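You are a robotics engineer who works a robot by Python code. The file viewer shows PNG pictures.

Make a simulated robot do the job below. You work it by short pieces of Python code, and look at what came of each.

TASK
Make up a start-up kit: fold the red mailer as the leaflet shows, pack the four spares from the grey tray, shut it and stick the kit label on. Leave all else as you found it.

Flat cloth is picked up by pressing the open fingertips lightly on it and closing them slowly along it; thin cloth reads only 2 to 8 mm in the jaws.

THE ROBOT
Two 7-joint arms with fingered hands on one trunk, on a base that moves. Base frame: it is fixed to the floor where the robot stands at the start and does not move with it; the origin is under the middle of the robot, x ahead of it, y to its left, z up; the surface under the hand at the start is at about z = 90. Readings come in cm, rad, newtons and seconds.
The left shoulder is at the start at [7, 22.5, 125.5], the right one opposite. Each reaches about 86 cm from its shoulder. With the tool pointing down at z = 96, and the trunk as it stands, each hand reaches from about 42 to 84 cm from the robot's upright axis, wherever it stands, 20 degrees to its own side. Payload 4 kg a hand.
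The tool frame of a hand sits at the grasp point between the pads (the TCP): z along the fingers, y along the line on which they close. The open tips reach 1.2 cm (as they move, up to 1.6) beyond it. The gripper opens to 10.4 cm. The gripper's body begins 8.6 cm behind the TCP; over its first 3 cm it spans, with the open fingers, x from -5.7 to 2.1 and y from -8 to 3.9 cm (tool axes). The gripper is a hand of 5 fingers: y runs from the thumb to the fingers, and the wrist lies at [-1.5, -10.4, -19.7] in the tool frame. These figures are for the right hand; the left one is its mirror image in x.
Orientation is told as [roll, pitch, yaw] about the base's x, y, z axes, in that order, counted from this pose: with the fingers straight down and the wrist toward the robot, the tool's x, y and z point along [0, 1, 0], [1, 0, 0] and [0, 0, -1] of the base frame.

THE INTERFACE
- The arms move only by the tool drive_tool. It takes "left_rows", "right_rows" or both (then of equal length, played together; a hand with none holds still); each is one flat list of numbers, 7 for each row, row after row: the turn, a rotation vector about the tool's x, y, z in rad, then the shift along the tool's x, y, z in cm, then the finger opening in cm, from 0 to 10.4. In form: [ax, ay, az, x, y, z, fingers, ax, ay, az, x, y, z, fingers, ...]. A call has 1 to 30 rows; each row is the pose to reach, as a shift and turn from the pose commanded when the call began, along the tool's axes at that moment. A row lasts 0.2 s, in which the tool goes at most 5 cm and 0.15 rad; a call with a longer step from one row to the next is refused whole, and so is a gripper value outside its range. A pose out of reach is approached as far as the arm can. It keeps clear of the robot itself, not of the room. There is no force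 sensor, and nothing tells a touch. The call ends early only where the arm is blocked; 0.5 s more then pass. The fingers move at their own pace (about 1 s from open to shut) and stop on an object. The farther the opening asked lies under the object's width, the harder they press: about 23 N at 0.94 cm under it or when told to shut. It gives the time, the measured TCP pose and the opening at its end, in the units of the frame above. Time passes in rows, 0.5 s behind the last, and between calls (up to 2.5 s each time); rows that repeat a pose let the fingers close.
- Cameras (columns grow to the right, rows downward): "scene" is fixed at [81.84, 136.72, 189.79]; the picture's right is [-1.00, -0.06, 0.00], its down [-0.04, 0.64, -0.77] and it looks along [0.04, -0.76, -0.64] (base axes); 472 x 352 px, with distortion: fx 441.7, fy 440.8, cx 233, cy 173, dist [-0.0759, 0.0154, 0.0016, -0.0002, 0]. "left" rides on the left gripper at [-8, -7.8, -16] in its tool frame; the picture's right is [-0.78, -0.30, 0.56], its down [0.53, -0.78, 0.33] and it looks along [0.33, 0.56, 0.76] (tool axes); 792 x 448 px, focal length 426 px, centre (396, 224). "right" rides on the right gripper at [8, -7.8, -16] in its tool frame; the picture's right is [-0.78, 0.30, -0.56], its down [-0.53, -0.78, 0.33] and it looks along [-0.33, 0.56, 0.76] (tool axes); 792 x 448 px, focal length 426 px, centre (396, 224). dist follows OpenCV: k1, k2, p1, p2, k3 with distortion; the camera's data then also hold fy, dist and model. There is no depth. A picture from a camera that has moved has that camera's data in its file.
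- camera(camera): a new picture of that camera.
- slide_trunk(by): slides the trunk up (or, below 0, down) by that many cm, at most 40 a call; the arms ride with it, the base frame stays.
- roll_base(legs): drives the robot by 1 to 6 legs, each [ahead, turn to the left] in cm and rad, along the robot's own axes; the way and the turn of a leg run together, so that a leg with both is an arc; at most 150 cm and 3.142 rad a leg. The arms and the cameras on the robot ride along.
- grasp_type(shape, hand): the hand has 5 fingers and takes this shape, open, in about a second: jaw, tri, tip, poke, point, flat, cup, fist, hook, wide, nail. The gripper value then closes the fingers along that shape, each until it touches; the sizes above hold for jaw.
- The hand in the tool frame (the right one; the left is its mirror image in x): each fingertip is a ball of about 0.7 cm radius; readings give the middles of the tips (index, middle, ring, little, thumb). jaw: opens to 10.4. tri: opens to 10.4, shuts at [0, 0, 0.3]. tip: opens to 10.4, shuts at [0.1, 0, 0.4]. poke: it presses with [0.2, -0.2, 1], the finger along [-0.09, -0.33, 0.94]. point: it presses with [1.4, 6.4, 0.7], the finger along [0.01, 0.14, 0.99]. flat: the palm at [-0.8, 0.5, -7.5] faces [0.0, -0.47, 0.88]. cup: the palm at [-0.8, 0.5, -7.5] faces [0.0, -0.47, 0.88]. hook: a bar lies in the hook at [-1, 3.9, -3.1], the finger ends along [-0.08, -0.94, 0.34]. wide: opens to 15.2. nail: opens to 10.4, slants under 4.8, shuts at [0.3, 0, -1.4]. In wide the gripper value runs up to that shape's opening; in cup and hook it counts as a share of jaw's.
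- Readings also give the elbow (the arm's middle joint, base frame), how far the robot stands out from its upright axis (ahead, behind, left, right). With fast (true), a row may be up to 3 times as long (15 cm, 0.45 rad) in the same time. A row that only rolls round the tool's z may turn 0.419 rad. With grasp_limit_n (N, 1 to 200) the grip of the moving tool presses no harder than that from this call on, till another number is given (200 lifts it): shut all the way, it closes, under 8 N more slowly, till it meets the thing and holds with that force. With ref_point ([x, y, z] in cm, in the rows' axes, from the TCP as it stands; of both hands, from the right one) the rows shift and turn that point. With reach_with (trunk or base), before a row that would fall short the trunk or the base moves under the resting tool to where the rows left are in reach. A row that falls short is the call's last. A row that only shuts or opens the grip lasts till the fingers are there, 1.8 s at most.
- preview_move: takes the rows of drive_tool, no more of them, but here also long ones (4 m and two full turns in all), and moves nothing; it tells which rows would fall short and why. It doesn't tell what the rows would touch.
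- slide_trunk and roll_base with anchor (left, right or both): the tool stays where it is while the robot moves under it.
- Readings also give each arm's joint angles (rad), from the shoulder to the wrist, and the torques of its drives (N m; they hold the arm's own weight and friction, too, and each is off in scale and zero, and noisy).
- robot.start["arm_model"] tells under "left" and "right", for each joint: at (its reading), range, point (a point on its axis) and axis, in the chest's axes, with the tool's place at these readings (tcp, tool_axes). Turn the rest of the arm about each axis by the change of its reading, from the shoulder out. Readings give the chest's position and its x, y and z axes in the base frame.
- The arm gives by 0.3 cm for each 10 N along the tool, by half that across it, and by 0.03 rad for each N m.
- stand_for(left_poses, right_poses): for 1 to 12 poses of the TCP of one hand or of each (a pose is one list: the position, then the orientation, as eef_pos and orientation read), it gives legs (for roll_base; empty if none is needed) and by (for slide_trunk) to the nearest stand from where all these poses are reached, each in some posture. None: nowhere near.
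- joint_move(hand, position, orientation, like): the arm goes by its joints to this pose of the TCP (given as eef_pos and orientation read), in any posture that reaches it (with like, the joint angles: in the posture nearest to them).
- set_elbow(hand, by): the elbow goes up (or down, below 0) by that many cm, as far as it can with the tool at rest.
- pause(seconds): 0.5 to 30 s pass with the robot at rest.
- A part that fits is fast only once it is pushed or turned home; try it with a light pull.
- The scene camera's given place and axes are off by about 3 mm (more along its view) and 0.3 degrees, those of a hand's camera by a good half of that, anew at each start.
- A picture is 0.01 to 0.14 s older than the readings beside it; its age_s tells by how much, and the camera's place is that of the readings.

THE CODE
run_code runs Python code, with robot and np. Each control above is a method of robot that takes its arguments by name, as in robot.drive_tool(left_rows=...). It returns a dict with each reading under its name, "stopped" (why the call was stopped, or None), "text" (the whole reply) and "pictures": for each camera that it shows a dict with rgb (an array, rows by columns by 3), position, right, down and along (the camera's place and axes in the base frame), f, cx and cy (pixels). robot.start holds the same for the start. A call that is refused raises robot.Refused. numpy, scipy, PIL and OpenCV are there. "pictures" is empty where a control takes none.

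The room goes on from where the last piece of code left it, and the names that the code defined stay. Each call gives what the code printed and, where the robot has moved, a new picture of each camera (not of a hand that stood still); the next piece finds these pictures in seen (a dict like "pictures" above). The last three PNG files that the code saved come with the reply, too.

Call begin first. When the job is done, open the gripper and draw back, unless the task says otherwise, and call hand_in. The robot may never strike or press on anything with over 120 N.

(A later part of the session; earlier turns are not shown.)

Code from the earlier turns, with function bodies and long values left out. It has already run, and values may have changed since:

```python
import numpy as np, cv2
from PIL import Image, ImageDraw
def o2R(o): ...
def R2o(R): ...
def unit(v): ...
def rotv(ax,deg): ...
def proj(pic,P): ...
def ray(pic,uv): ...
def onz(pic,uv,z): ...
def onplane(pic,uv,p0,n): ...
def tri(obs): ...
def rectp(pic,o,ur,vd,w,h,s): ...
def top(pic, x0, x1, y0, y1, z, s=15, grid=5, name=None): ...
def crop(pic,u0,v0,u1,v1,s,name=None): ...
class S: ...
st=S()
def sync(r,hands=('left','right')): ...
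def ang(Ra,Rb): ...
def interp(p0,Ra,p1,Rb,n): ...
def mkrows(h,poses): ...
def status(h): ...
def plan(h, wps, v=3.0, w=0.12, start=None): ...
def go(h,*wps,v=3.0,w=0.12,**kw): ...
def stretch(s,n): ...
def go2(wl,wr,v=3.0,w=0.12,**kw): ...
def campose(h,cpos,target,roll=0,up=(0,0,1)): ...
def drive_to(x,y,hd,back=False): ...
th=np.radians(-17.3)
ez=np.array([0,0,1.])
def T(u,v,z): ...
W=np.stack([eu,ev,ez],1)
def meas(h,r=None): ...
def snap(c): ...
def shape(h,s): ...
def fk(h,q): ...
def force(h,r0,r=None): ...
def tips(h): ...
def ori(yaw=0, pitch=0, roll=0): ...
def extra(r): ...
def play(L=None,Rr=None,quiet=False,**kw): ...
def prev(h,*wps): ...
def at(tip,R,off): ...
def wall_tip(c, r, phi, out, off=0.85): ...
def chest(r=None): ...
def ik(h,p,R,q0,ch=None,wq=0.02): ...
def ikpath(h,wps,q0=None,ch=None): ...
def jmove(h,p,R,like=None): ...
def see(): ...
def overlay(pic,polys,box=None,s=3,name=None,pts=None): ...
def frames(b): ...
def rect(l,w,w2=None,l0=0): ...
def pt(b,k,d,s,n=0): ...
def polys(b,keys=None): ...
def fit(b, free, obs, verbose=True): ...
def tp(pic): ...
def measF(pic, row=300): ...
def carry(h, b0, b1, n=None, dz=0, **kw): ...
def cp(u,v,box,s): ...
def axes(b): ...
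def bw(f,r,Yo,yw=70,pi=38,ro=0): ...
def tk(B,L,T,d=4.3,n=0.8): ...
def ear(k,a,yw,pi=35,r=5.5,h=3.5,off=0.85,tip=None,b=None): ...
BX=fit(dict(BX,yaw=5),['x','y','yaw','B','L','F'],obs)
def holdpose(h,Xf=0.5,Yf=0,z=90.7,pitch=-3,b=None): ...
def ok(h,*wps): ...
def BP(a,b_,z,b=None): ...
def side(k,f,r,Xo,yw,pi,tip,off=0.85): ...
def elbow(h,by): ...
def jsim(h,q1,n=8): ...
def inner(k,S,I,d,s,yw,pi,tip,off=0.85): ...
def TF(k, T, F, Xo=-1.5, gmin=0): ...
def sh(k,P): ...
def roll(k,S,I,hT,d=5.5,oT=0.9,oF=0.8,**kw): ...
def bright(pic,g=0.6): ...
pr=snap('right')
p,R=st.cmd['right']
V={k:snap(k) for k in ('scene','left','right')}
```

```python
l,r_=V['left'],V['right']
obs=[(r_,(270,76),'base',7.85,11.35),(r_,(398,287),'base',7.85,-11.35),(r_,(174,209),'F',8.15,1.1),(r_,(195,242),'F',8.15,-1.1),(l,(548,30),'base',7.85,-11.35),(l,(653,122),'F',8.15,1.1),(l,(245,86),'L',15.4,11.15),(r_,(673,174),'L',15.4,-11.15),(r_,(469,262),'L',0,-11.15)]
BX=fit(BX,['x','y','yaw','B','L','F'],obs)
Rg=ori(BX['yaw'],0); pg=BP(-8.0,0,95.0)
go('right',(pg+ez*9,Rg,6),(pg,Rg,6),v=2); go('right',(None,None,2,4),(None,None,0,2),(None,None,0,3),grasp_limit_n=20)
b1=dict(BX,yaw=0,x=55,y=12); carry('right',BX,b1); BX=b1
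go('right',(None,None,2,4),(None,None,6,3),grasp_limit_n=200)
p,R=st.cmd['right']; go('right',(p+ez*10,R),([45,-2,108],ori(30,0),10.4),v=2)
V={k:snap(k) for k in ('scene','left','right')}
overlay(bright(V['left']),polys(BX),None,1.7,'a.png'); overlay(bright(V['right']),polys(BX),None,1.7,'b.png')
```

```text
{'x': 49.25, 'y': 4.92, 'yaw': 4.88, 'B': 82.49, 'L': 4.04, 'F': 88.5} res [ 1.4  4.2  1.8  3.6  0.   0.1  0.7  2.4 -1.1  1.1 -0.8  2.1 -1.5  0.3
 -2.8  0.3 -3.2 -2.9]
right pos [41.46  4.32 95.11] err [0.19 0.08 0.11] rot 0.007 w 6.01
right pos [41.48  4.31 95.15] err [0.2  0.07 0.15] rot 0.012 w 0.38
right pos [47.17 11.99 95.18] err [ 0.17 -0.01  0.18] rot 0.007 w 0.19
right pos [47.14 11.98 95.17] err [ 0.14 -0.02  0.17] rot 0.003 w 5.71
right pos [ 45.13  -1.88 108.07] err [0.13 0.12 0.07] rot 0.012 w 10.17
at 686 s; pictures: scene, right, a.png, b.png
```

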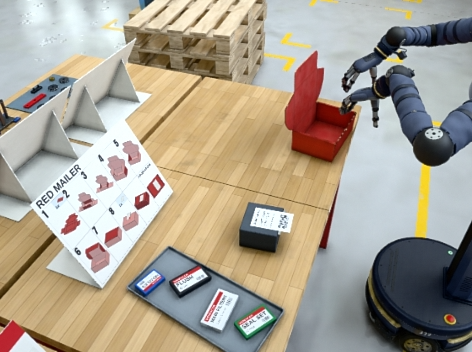

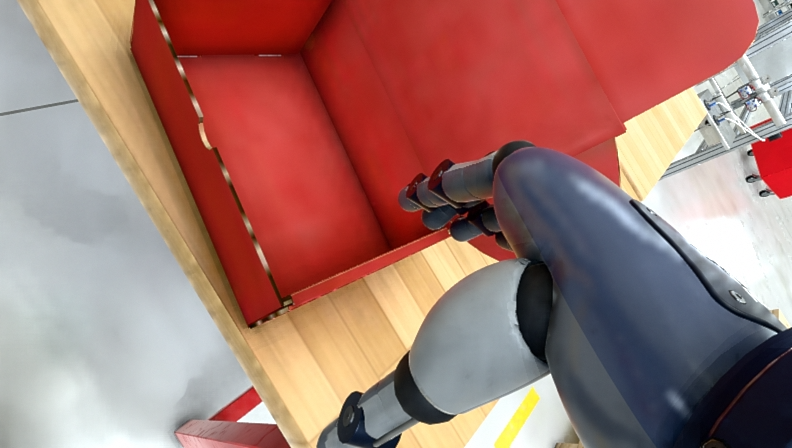

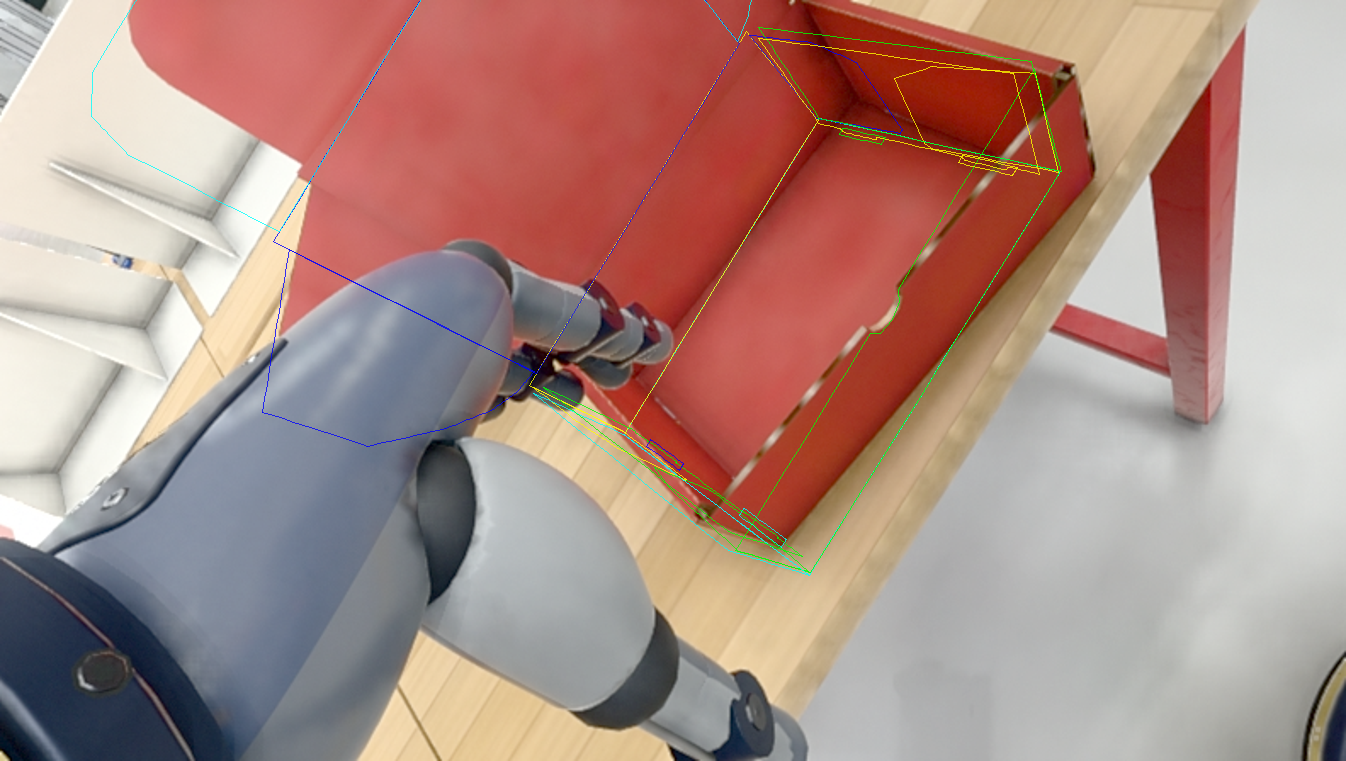

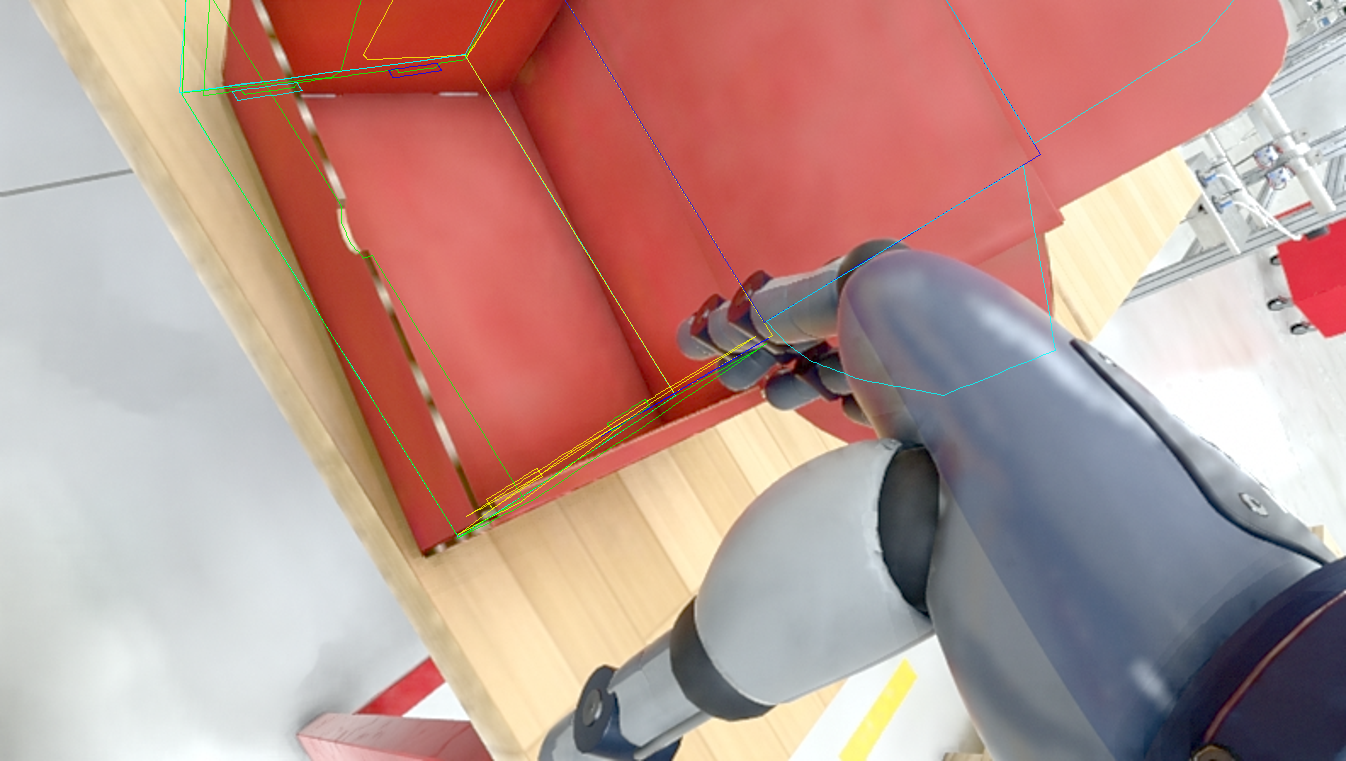

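```python
l,r_=V['left'],V['right']
obs=[(r_,(301,54),'base',7.85,11.35),(r_,(200,123),'F',8.15,1.1),(r_,(213,150),'F',8.15,-1.1),(r_,(251,327),'base',-8.05,-12.1),(l,(502,61),'base',7.85,-11.35),(l,(507,192),'F',8.15,1.1),(l,(175,102),'L',15.4,11.15),(r_,(626,132),'L',15.4,-11.15),(l,(460,319),'base',-8.05,12.1)]
BX=fit(dict(BX,yaw=-10),['x','y','yaw','B','L','F'],obs)
go('right',([38,-22,112],ori(-10,0)))
go('left',([42,32,114],ori(0,0)))
def rpos():
    x,y,h=st.last['robot x, y, heading']; p=W.T@np.array([x,y,0]); return np.array([p[0],p[1],np.degrees(h-th)])
def drive(u,v,hd,back=False):
    t=T(u,v,0); r=drive_to(t[0],t[1],th+np.radians(hd),back); print(np.round(rpos(),1),extra(r))
print(rpos(),status('left'),status('right'),st.last['stands out'])
```

```text
{'x': 55.19, 'y': 10.74, 'yaw': -8.5, 'B': 73.02, 'L': 15.92, 'F': 86.0} res [ 1.8  3.2  1.7 -2.2  2.   1.1  0.2 -0.8 -1.1 -1.2  3.9  2.9 -0.3 -0.4
 -0.5 -0.3  0.4  3.9]
right pos [ 37.79 -22.02 112.02] err [-0.21 -0.02  0.02] rot 0.007 w 9.98
left pos [ 42.12  31.93 113.85] err [ 0.12 -0.07 -0.15] rot 0.005 w 9.74
[-3.83662769e+00  9.89680696e+00 -3.32541295e-03] left pos [ 42.12  31.93 113.85] err [ 0.12 -0.07 -0.15] rot 0.005 w 9.74 right pos [ 37.83 -22.03 112.04] err [-0.17 -0.03  0.04] rot 0.005 w 9.98 [53.4, 27.0, 58.5, 62.2]
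at 692 s; pictures: scene, right, left
```

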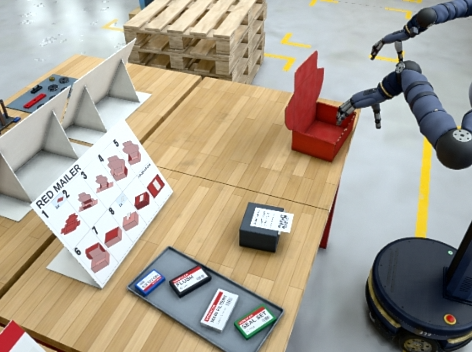

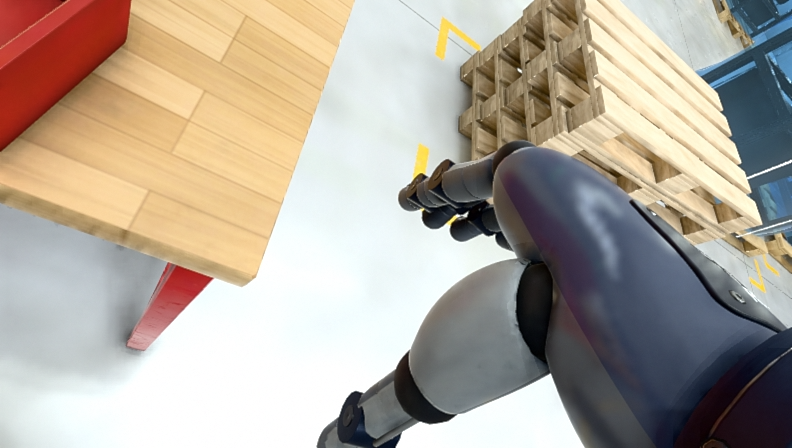

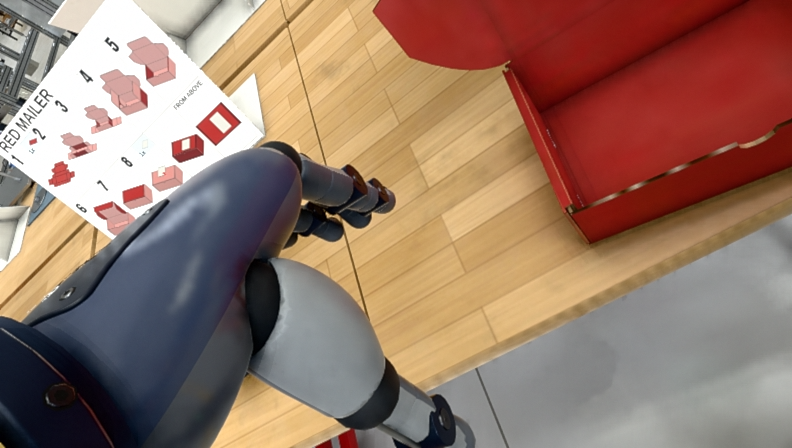

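```python
BX.update(B=83,L=2.5,F=88)
ok('right',([42,-14,126],ori(0,0))); go('right',([42,-14,126],ori(0,0)))
drive(11,62,8); print(status('left'),status('right'),st.last['stands out'])
```

```text
right pos [ 41.86 -13.92 126.17] err [-0.14  0.08  0.17] rot 0.008 w 9.98
[[0.0, 1.29], [54.17, 0.0], [0.0, -1.15]]
None [29.12, 55.48, -0.162]
[11.3 61.6  8. ] []
left pos [ 53.76  90.34 113.96] err [0. 0. 0.] rot 0.000 w 9.74 right pos [ 60.17  45.   126.07] err [0. 0. 0.] rot 0.000 w 9.98 [53.4, 27.0, 58.5, 57.2]
at 705 s; pictures: scene, right, left
```

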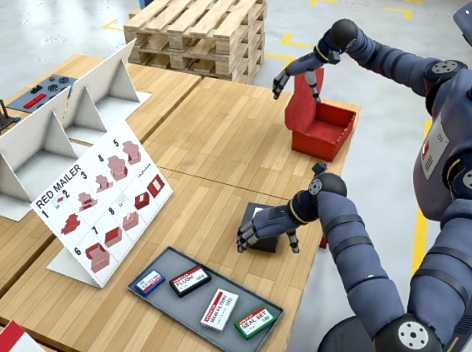

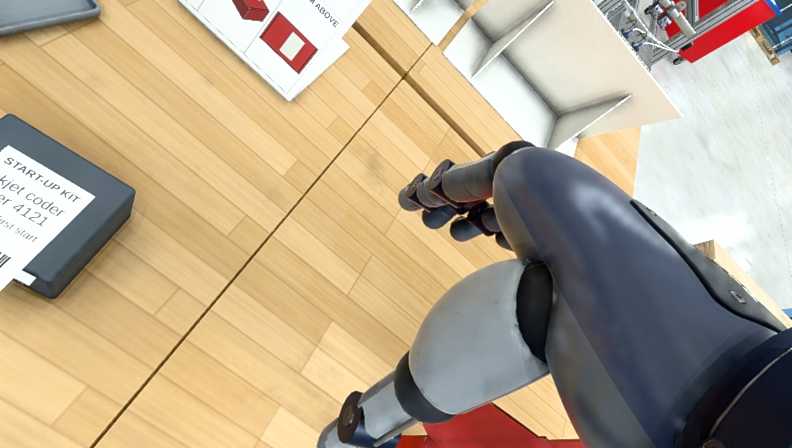

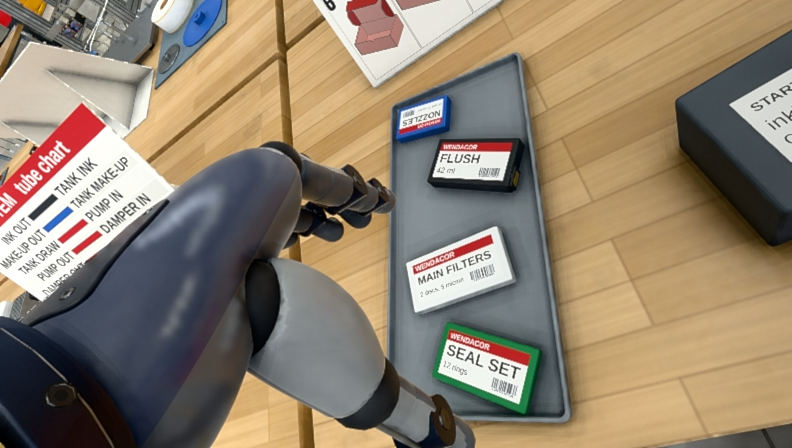

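```python
t1=tp(seen['left'])
go('left',([64,106,110],ori(0,0))); t2=snap('left')
crop(t1,380,70,580,430,3,'a.png'); Image.fromarray(t2['rgb']).resize((1584,896),Image.BICUBIC).save('b.png')
```

```text
left pos [ 64.08 106.04 110.07] err [0.08 0.04 0.07] rot 0.004 w 9.74
at 709 s; pictures: scene, left, a.png, b.png
```

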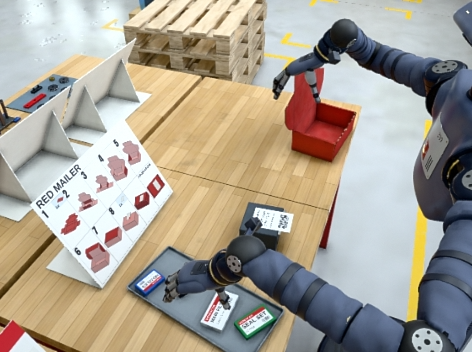

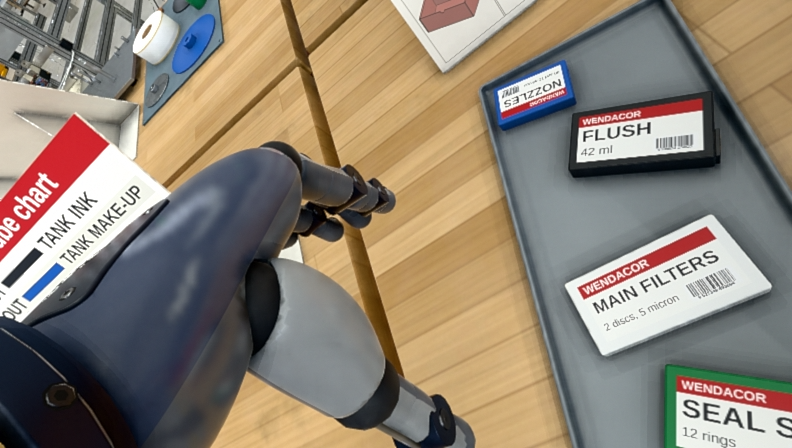

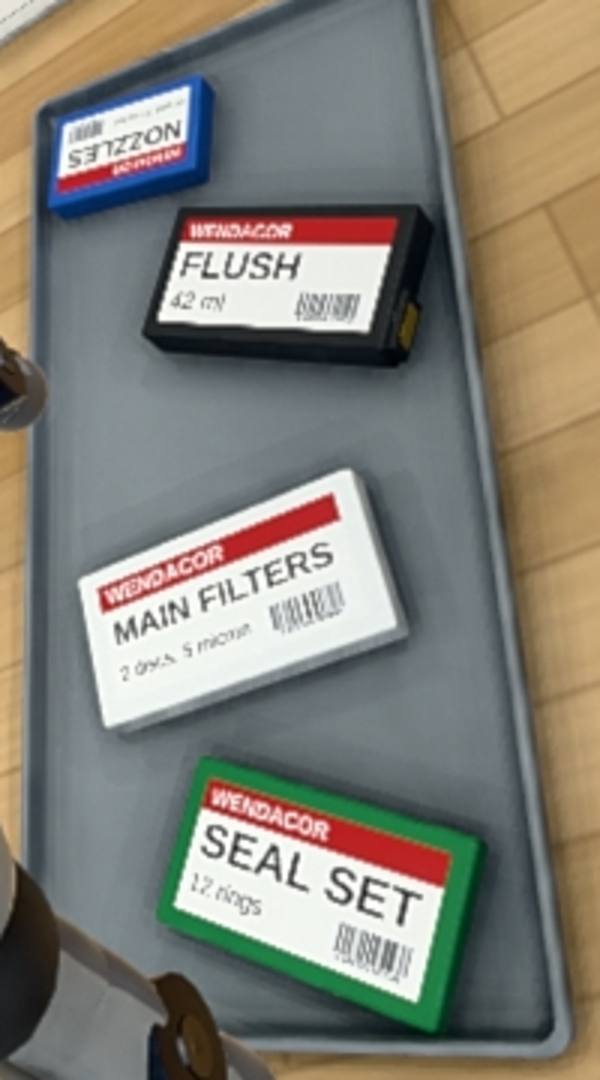

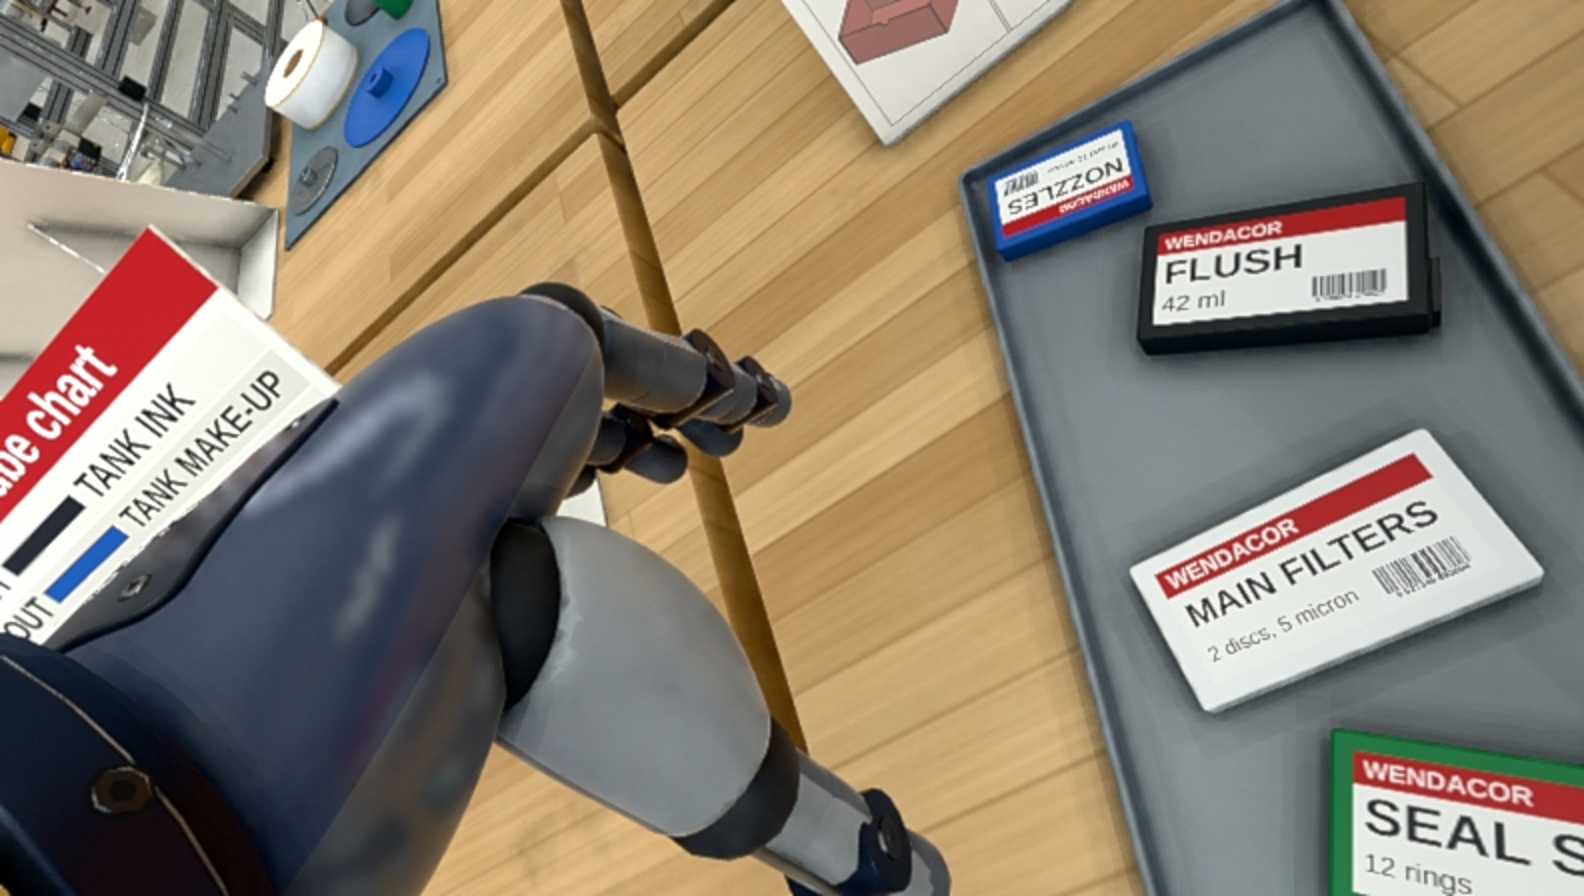

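```python
c1=lambda u,v: cp(u,v,(380,70),3); c2=lambda u,v: cp(u,v,(0,0),2)
M={'NOZ':[((65,122),(995,183)),((190,85),(1120,132)),((182,167),(1135,195)),((58,194),(1006,236))],
'FLU':[((186,219),(1158,235)),((396,218),(1405,197)),((369,333),(1409,298)),((160,322),(1153,325))],
'FIL':[((97,591),(1155,574)),((333,493),(1414,453)),((340,517),(1434,477)),((103,611),(1169,598))],
'SEA':[((210,777),(1353,751))]}
for k,L in M.items():
    for a,b_ in L:
        P,e=tri([(t1,c1(*a)),(t2,c2(*b_))]); print(k,np.round(P,2),e)
for a,b_ in [((38,105),(965,175)),((428,-10),(1325,-5))]: print('rim',tri([(t1,c1(*a)),(t2,c2(*b_))]))
top(t1,44,94,80,108,93,s=22,grid=5,name='a.png'); top(t2,44,94,80,108,93,s=22,grid=5,name='b.png')
```

```text
NOZ [87.79 97.41 92.02] [0.07, 0.07]
NOZ [85.61 91.63 92.05] [0.06, 0.06]
NOZ [81.78 92.93 92.33] [0.01, 0.01]
NOZ [84.11 98.42 92.39] [0.03, 0.03]
FLU [79.04 93.3  92.69] [0.01, 0.01]
FLU [74.3  86.15 92.71] [0.01, 0.01]
FLU [70.75 88.41 92.63] [0.05, 0.05]
FLU [75.57 95.59 92.39] [0.03, 0.03]
FIL [ 66.42 100.81  92.24] [0.08, 0.08]
FIL [66.03 91.48 92.2 ] [0.02, 0.02]
FIL [65.05 91.51 92.29] [0.03, 0.03]
FIL [ 65.5  100.8   92.22] [0.03, 0.03]
SEA [58.64 98.46 91.93] [0.0, 0.0]
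rim (array([89.38615214, 98.37771002, 92.20645232]), [0.11, 0.11])
rim (array([85.29595754, 81.94313339, 90.76388611]), [0.59, 0.59])
at 709 s; pictures: a.png, b.png
```

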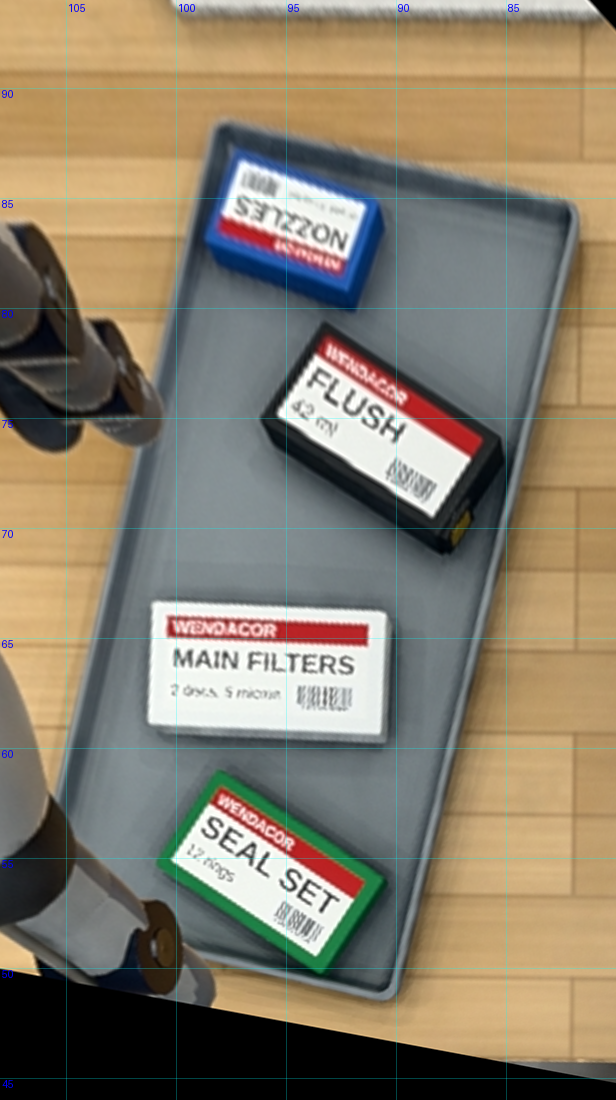

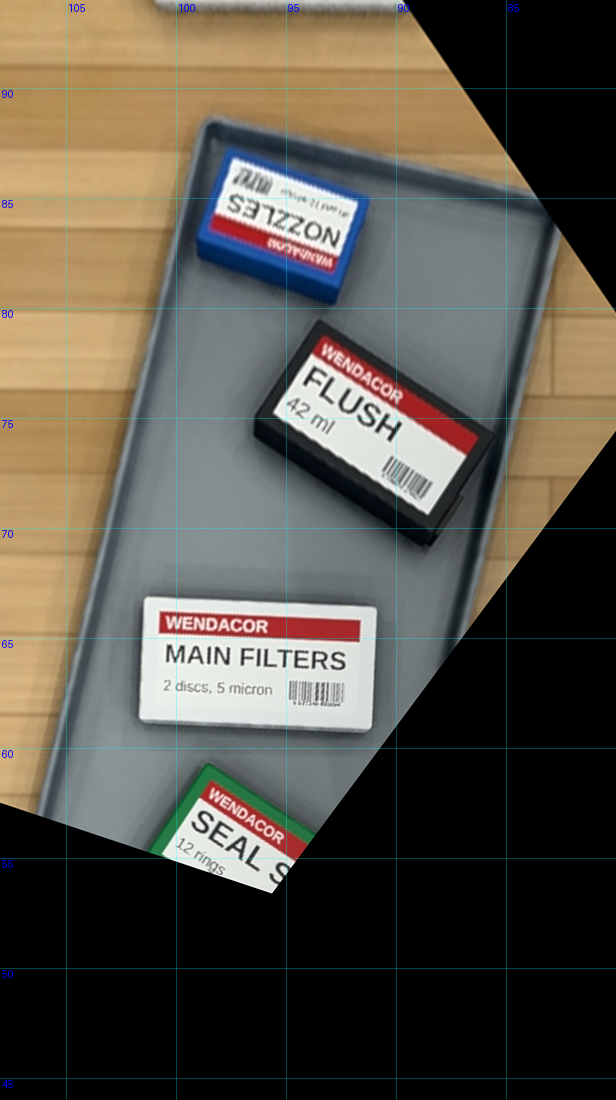

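```python
IT={'FIL':(64.05,96.25,-2.3,5.7,92.25),'FLU':(74.8,90.9,-33,5.4,92.6),'SEA':(54.7,96.2,-33,5.2,91.95),'NOZ':(84.8,95.05,-19,4.4,92.2)}
def turn(hd):
    d=np.radians(hd-rpos()[2]); r=robot.roll_base(legs=[[0,float(d)]]); sync(r); print(r['stopped'],extra(r),np.round(rpos(),1),status('left'))
go('left',([64,98,112],ori(0,0)))
r=robot.slide_trunk(by=-6); sync(r)
turn(-6)
x,y,yw,w,zt=IT['FIL']; R=ori(yw,0)
ok('left',([x,y,100],R),([x,y,91.8],R))
go('left',([x,y,100],R,w+1.5)); go('left',([x,y,94.5],R,w+1.5,4),v=1.5)
pl=snap('left')
def itempoly(k,L):
    x,y,yw,w,zt=IT[k]; Q=rotv([0,0,1],yw); return [np.array([x,y,zt])+Q@[a*w/2,b_*L/2,0] for a,b_ in [(1,1),(1,-1),(-1,-1),(-1,1),(1,1)]]
LEN={'FIL':10.9,'FLU':9.5,'SEA':9.0,'NOZ':6.9}
overlay(pl,[itempoly(k,LEN[k]) for k in IT],None,1.5,'a.png'); print(np.round(tips('left'),1))
```

```text
left pos [ 64.02  97.93 111.9 ] err [ 0.02 -0.07 -0.1 ] rot 0.005 w 9.74
None [] [11.7 62.  -6. ] left pos [ 71.25  84.24 105.86] err [0. 0. 0.] rot 0.000 w 9.74
left pos [ 64.07  96.2  100.09] err [ 0.02 -0.05  0.09] rot 0.003 w 7.25
left pos [64.06 96.18 94.63] err [ 0.01 -0.07  0.13] rot 0.002 w 7.40
[[ 68.3  95.4  94.2]
 [ 68.4  97.1  94.3]
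 [ 68.5  98.8  94.5]
 [ 68.7 100.3  95.9]
 [ 59.7  96.5  94.3]]
at 719 s; pictures: scene, right, left, a.png
```

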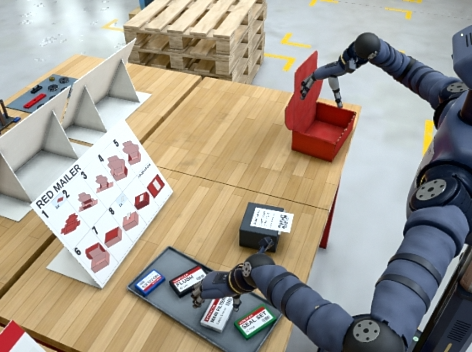

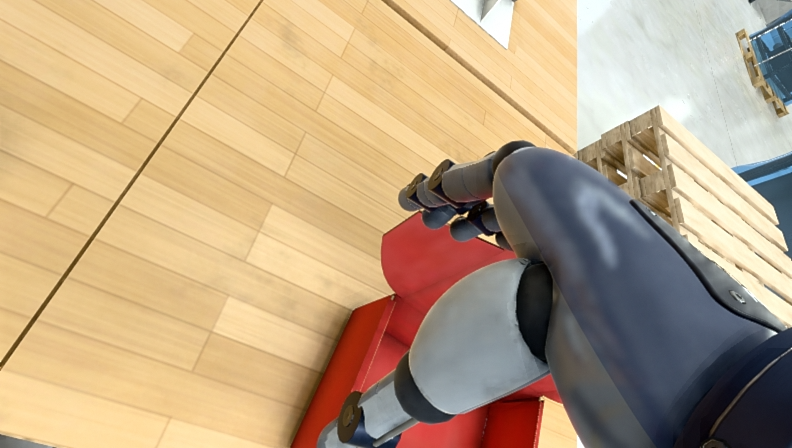

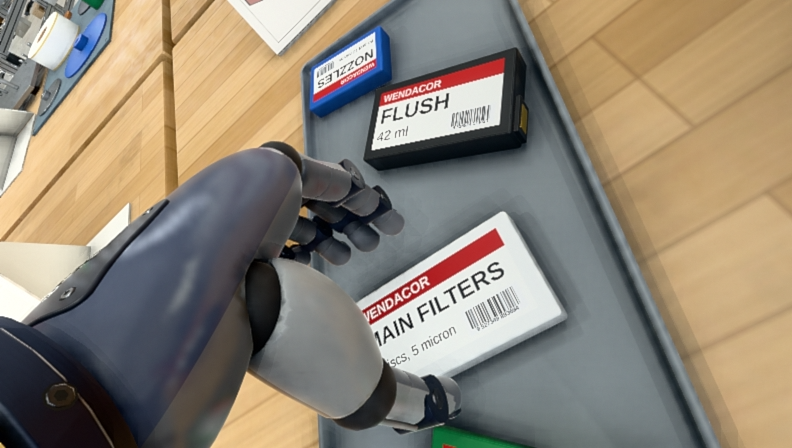

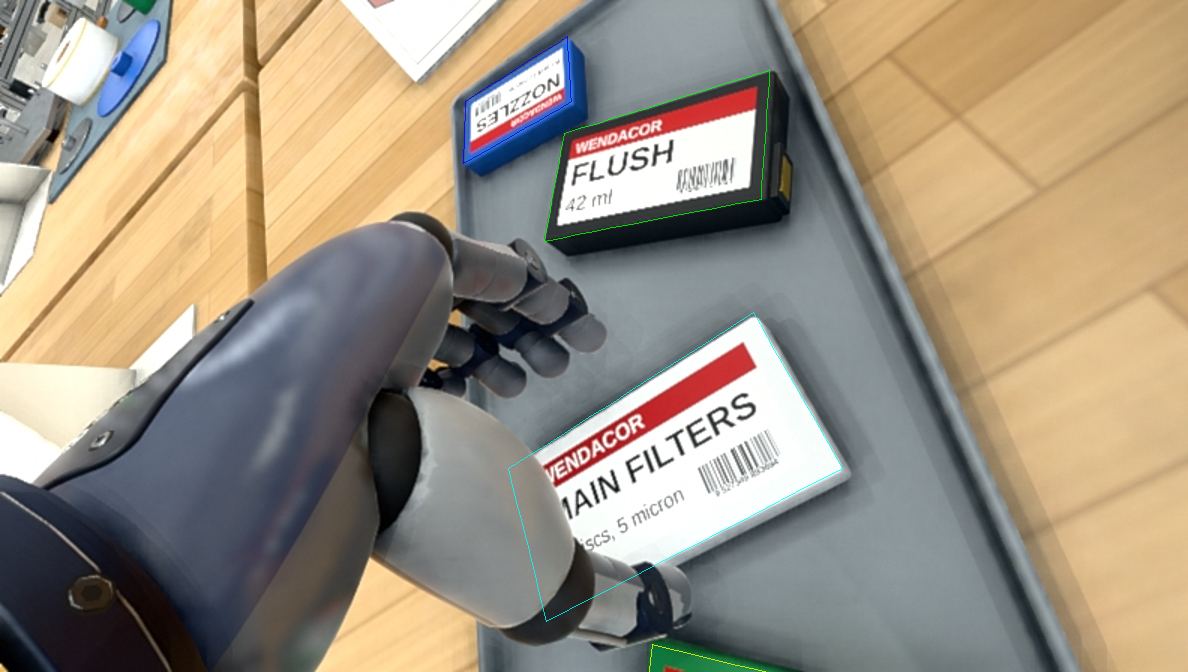

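```python
go('left',([x,y,91.75],R,w+1.3),v=0.8); print(np.round(tips('left')[:,2],2))
go('left',(None,None,w-0.2,4),(None,None,w-1.5,2),(None,None,None,3),grasp_limit_n=14); print(st.last['left_fingertips'])
go('left',([x,y,94],R),v=0.6); go('left',([x,y,108],R),v=2)
p,Rr_=st.cmd['right']; go('right',(p+[0,0,9],Rr_))
```

```text
left pos [64.05 96.14 91.89] err [-0.   -0.11  0.14] rot 0.003 w 7.09
[91.46 91.44 91.8  93.19 91.56]
left pos [64.06 96.14 91.88] err [ 0.01 -0.11  0.13] rot 0.003 w 5.23
[[-0.59, 3.39, 0.39], [1.09, 3.39, 0.39], [2.73, 3.3, 0.05], [4.18, 3.08, -1.33], [-0.12, -3.41, 0.27]]
left pos [64.11 96.25 94.14] err [ 0.06 -0.    0.14] rot 0.002 w 5.23
left pos [ 63.82  96.23 108.28] err [-0.23 -0.02  0.28] rot 0.002 w 5.14
right pos [ 54.57  33.7  129.  ] err [-0.07  0.2   0.03] rot 0.002 w 9.98
at 727 s; pictures: scene, right, left
```

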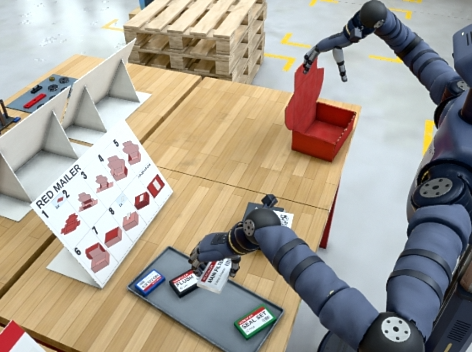

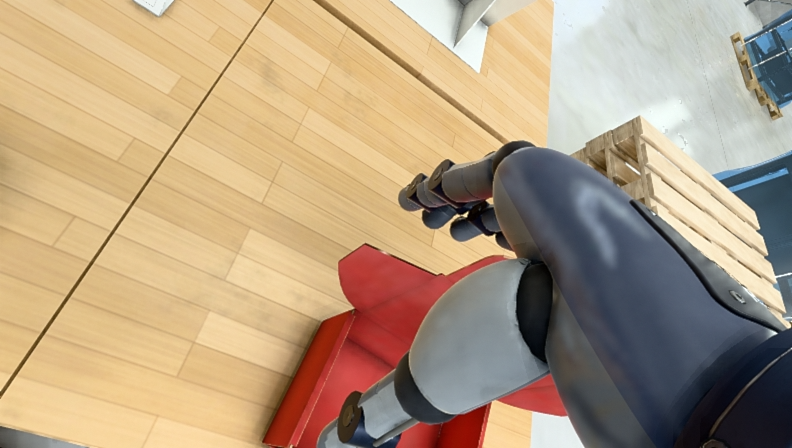

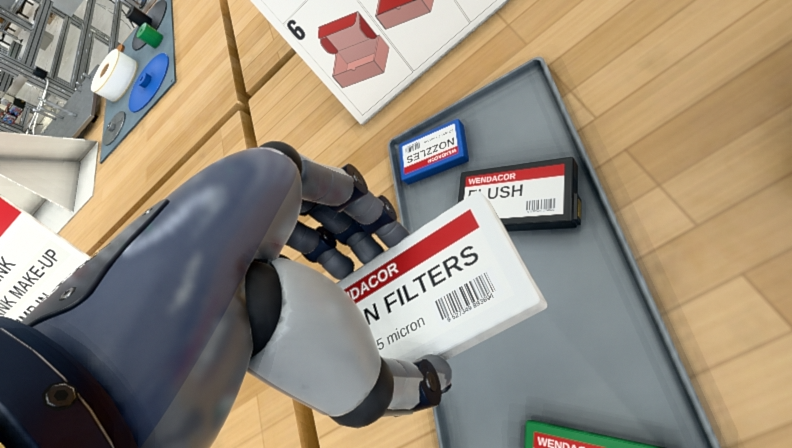

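```python
go('left',([58,90,108],ori(-10,0)))
turn(-58)
Rp=ori(BX['yaw']-90,0)
path=[(BP(-1,22,106),Rp),(BP(0.3,4.2,104),Rp),(BP(0.3,4.2,91.6),Rp),(BP(0.3,-4.2,91.6),Rp)]
print(prev('left',*path)); ikpath('left',path)
```

```text
left pos [ 57.85  89.98 108.13] err [-0.15 -0.02  0.13] rot 0.003 w 5.14
None [] [ 11.4  61.7 -57.9] left pos [ 62.32  42.5  108.06] err [0. 0. 0.] rot 0.000 w 5.11
every row is in reach
[ 1.02  1.19 -1.07  2.06  1.31 -1.    0.13] 0.0 0.0 elbow [ 66.  73. 124.]
[ 1.19  0.65 -1.18  1.49  1.21 -1.05  0.07] 0.0 0.0 elbow [ 64.  56. 121.]
[ 1.01  0.58 -1.23  1.33  1.13 -0.82 -0.02] 0.0 0.0 elbow [ 61.  56. 115.]
[ 1.09  0.29 -1.21  0.91  1.2  -0.81 -0.19] 0.0 0.0 elbow [ 56.  47. 116.]
at 731 s; pictures: scene, right, left
```

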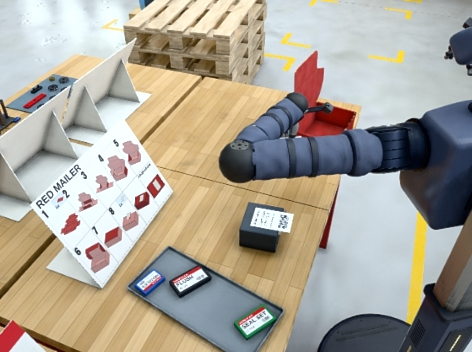

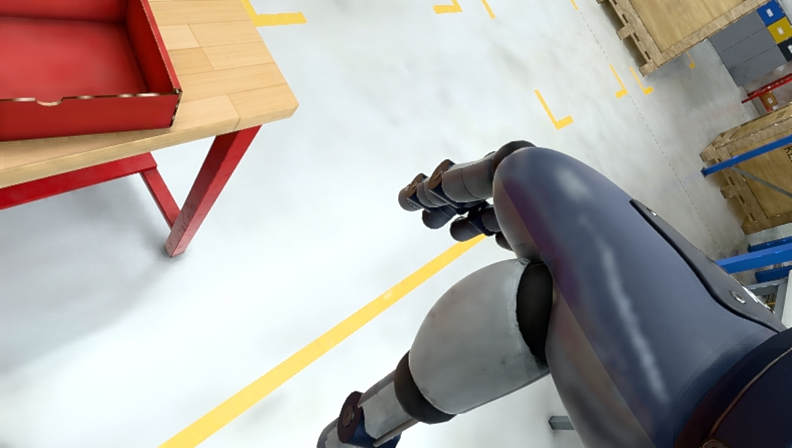

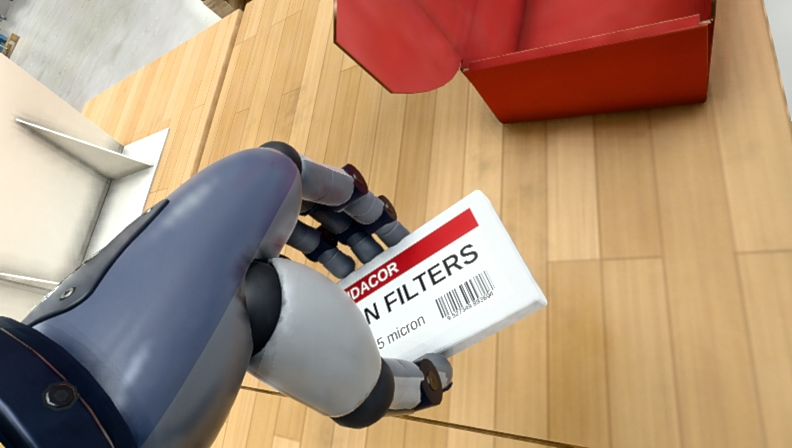

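```python
go('left',*path[:2],v=2)
pl=snap('left'); overlay(bright(pl),polys(BX,['base','F','IR','IL','B']),None,1.5,'a.png')
overlay(bright(see()['right']),polys(BX,['base','F','IR','IL','B']),(0,0,400,226),3,'b.png')
```

```text
left pos [ 56.07  14.67 103.99] err [-0.03 -0.18 -0.01] rot 0.003 w 5.11
at 734 s; pictures: scene, left, a.png, b.png
```

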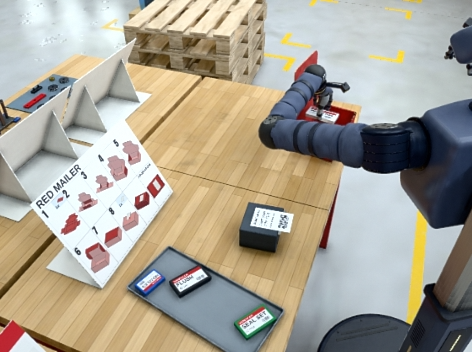

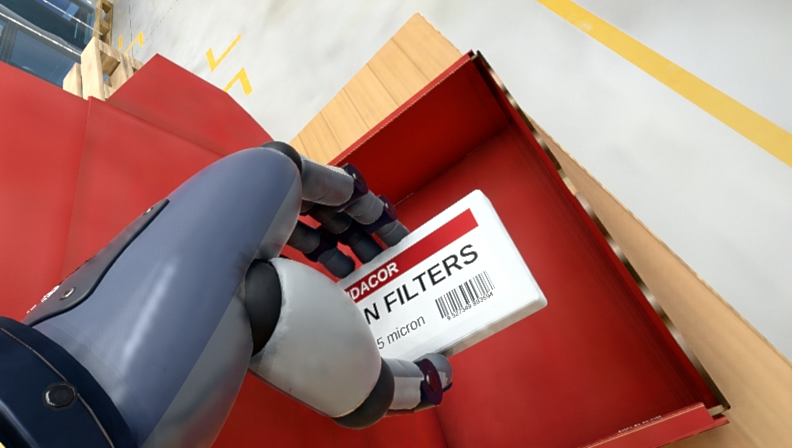

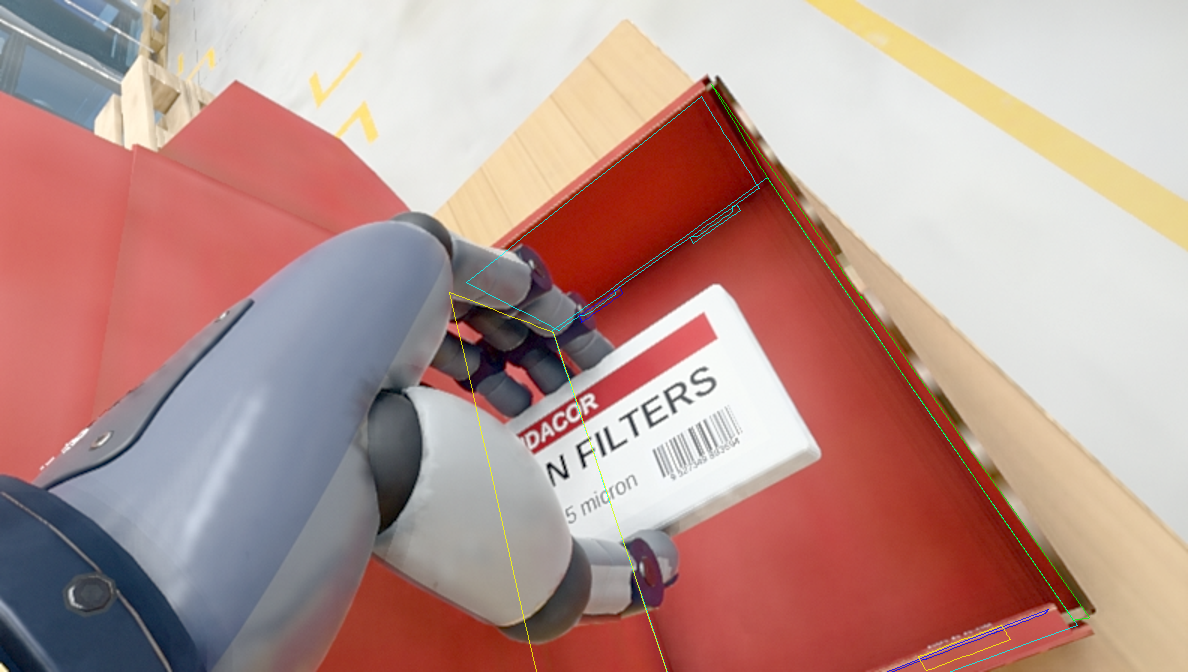

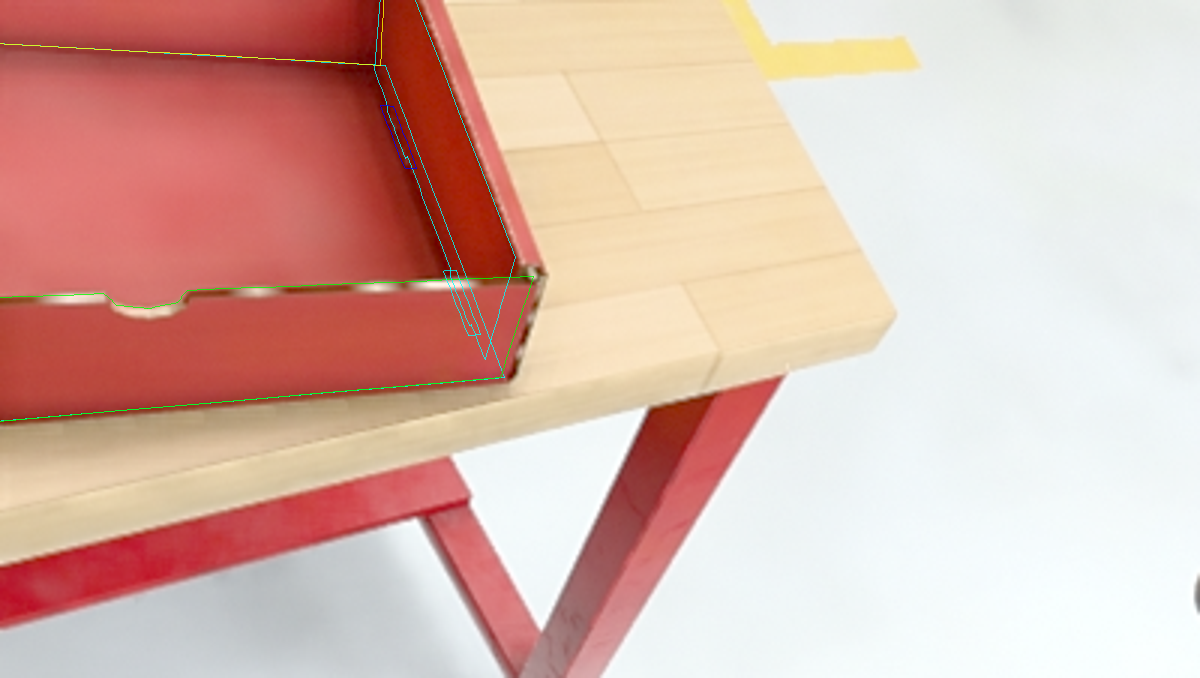

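```python
def place(Xo,Yo,z,w,pics='a.png'):
    go('left',(BP(Xo,Yo,z+2),Rp),v=1.5); r0=st.last
    go('left',(BP(Xo,Yo,z),Rp),v=0.5); print('F',np.round(force('left',r0),1))
    go('left',(None,None,w-0.3,2),(None,None,w+0.9,3),(None,None,None,3))
    go('left',(BP(Xo,Yo,z+3),Rp),v=0.8); go('left',(BP(Xo-0.5,Yo,104),Rp),v=2)
place(0.3,4.2,91.6,5.7)
```

```text
left pos [56.19 14.83 93.51] err [ 0.09 -0.02 -0.09] rot 0.003 w 5.11
left pos [56.19 14.77 91.76] err [ 0.08 -0.08  0.16] rot 0.005 w 5.11
F [0.6 0.5 2.3]
left pos [56.13 14.65 91.63] err [ 0.03 -0.2   0.03] rot 0.006 w 6.59
left pos [56.21 14.86 94.59] err [ 0.11  0.01 -0.01] rot 0.005 w 6.60
left pos [ 55.72  14.84 104.04] err [ 0.11 -0.08  0.04] rot 0.006 w 6.60
at 742 s; pictures: scene, left
```

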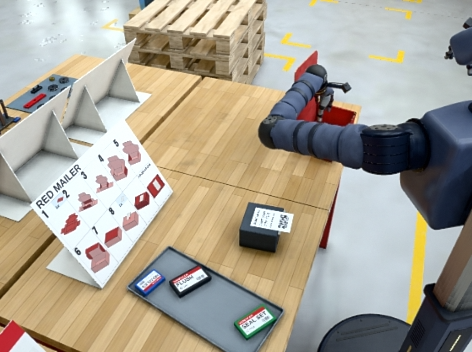

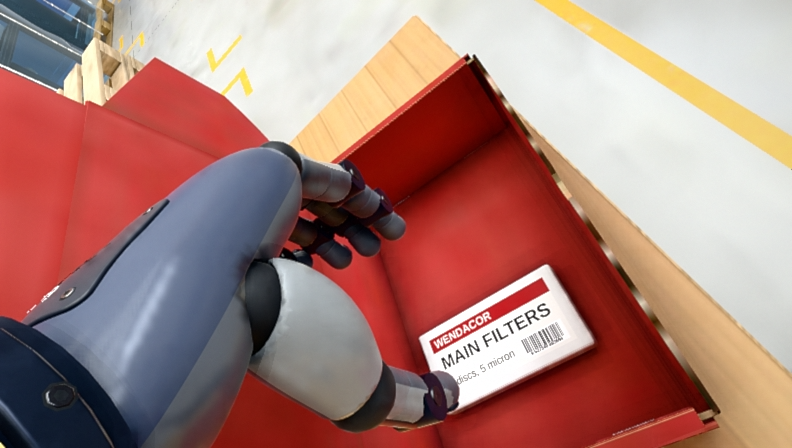

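```python
def to_tray():
    go('left',(BP(-1,22,106),Rp),([61,43,108],ori(-62,0)),v=3); turn(-6)
def hover(k,sl=0,op=1.4):
    x,y,yw,w,zt=IT[k]; R=ori(yw,0); c=np.array([x,y,0])+rotv([0,0,1],yw)@[0,sl,0]
    ok('left',(c+ez*102,R),(c+ez*91.8,R))
    go('left',(c+ez*102,R,w+op)); go('left',(c+ez*94.5,R,w+op,4),v=1.5)
    pl=snap('left'); overlay(pl,[itempoly(k,LEN[k])],None,1.5,'a.png',pts=tips('left')*[1,1,0]+ez*zt); print(np.round(tips('left'),1))
    return c,R,w
def pick(c,R,w,z=91.7):
    go('left',(c+ez*z,R),v=0.8); print(np.round(tips('left')[:,2],2)); zz=meas('left')[0][2]
    go('left',(None,None,w-0.2,4),(None,None,w-1.5,2),(None,None,None,3),grasp_limit_n=14); print(st.last['left_fingertips'])
    go('left',(c+ez*94.2,R),v=0.6); go('left',(c+ez*108,R),v=2); return zz
to_tray(); c,R,w=hover('FLU')
```

```text
left pos [ 60.99  42.81 107.95] err [-0.01 -0.19 -0.05] rot 0.004 w 6.60
None [] [11.6 61.7 -6.4] left pos [ 56.98  88.76 107.87] err [0. 0. 0.] rot 0.000 w 6.60
left pos [ 74.92  90.99 102.02] err [0.12 0.09 0.02] rot 0.003 w 6.71
left pos [74.78 90.95 94.65] err [-0.02  0.05  0.15] rot 0.006 w 6.71
[[77.9 88.2 94.3]
 [78.7 89.6 94.3]
 [79.8 90.9 94.7]
 [80.6 92.2 95.9]
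 [71.3 93.2 94.4]]
at 751 s; pictures: scene, right, left, a.png
```

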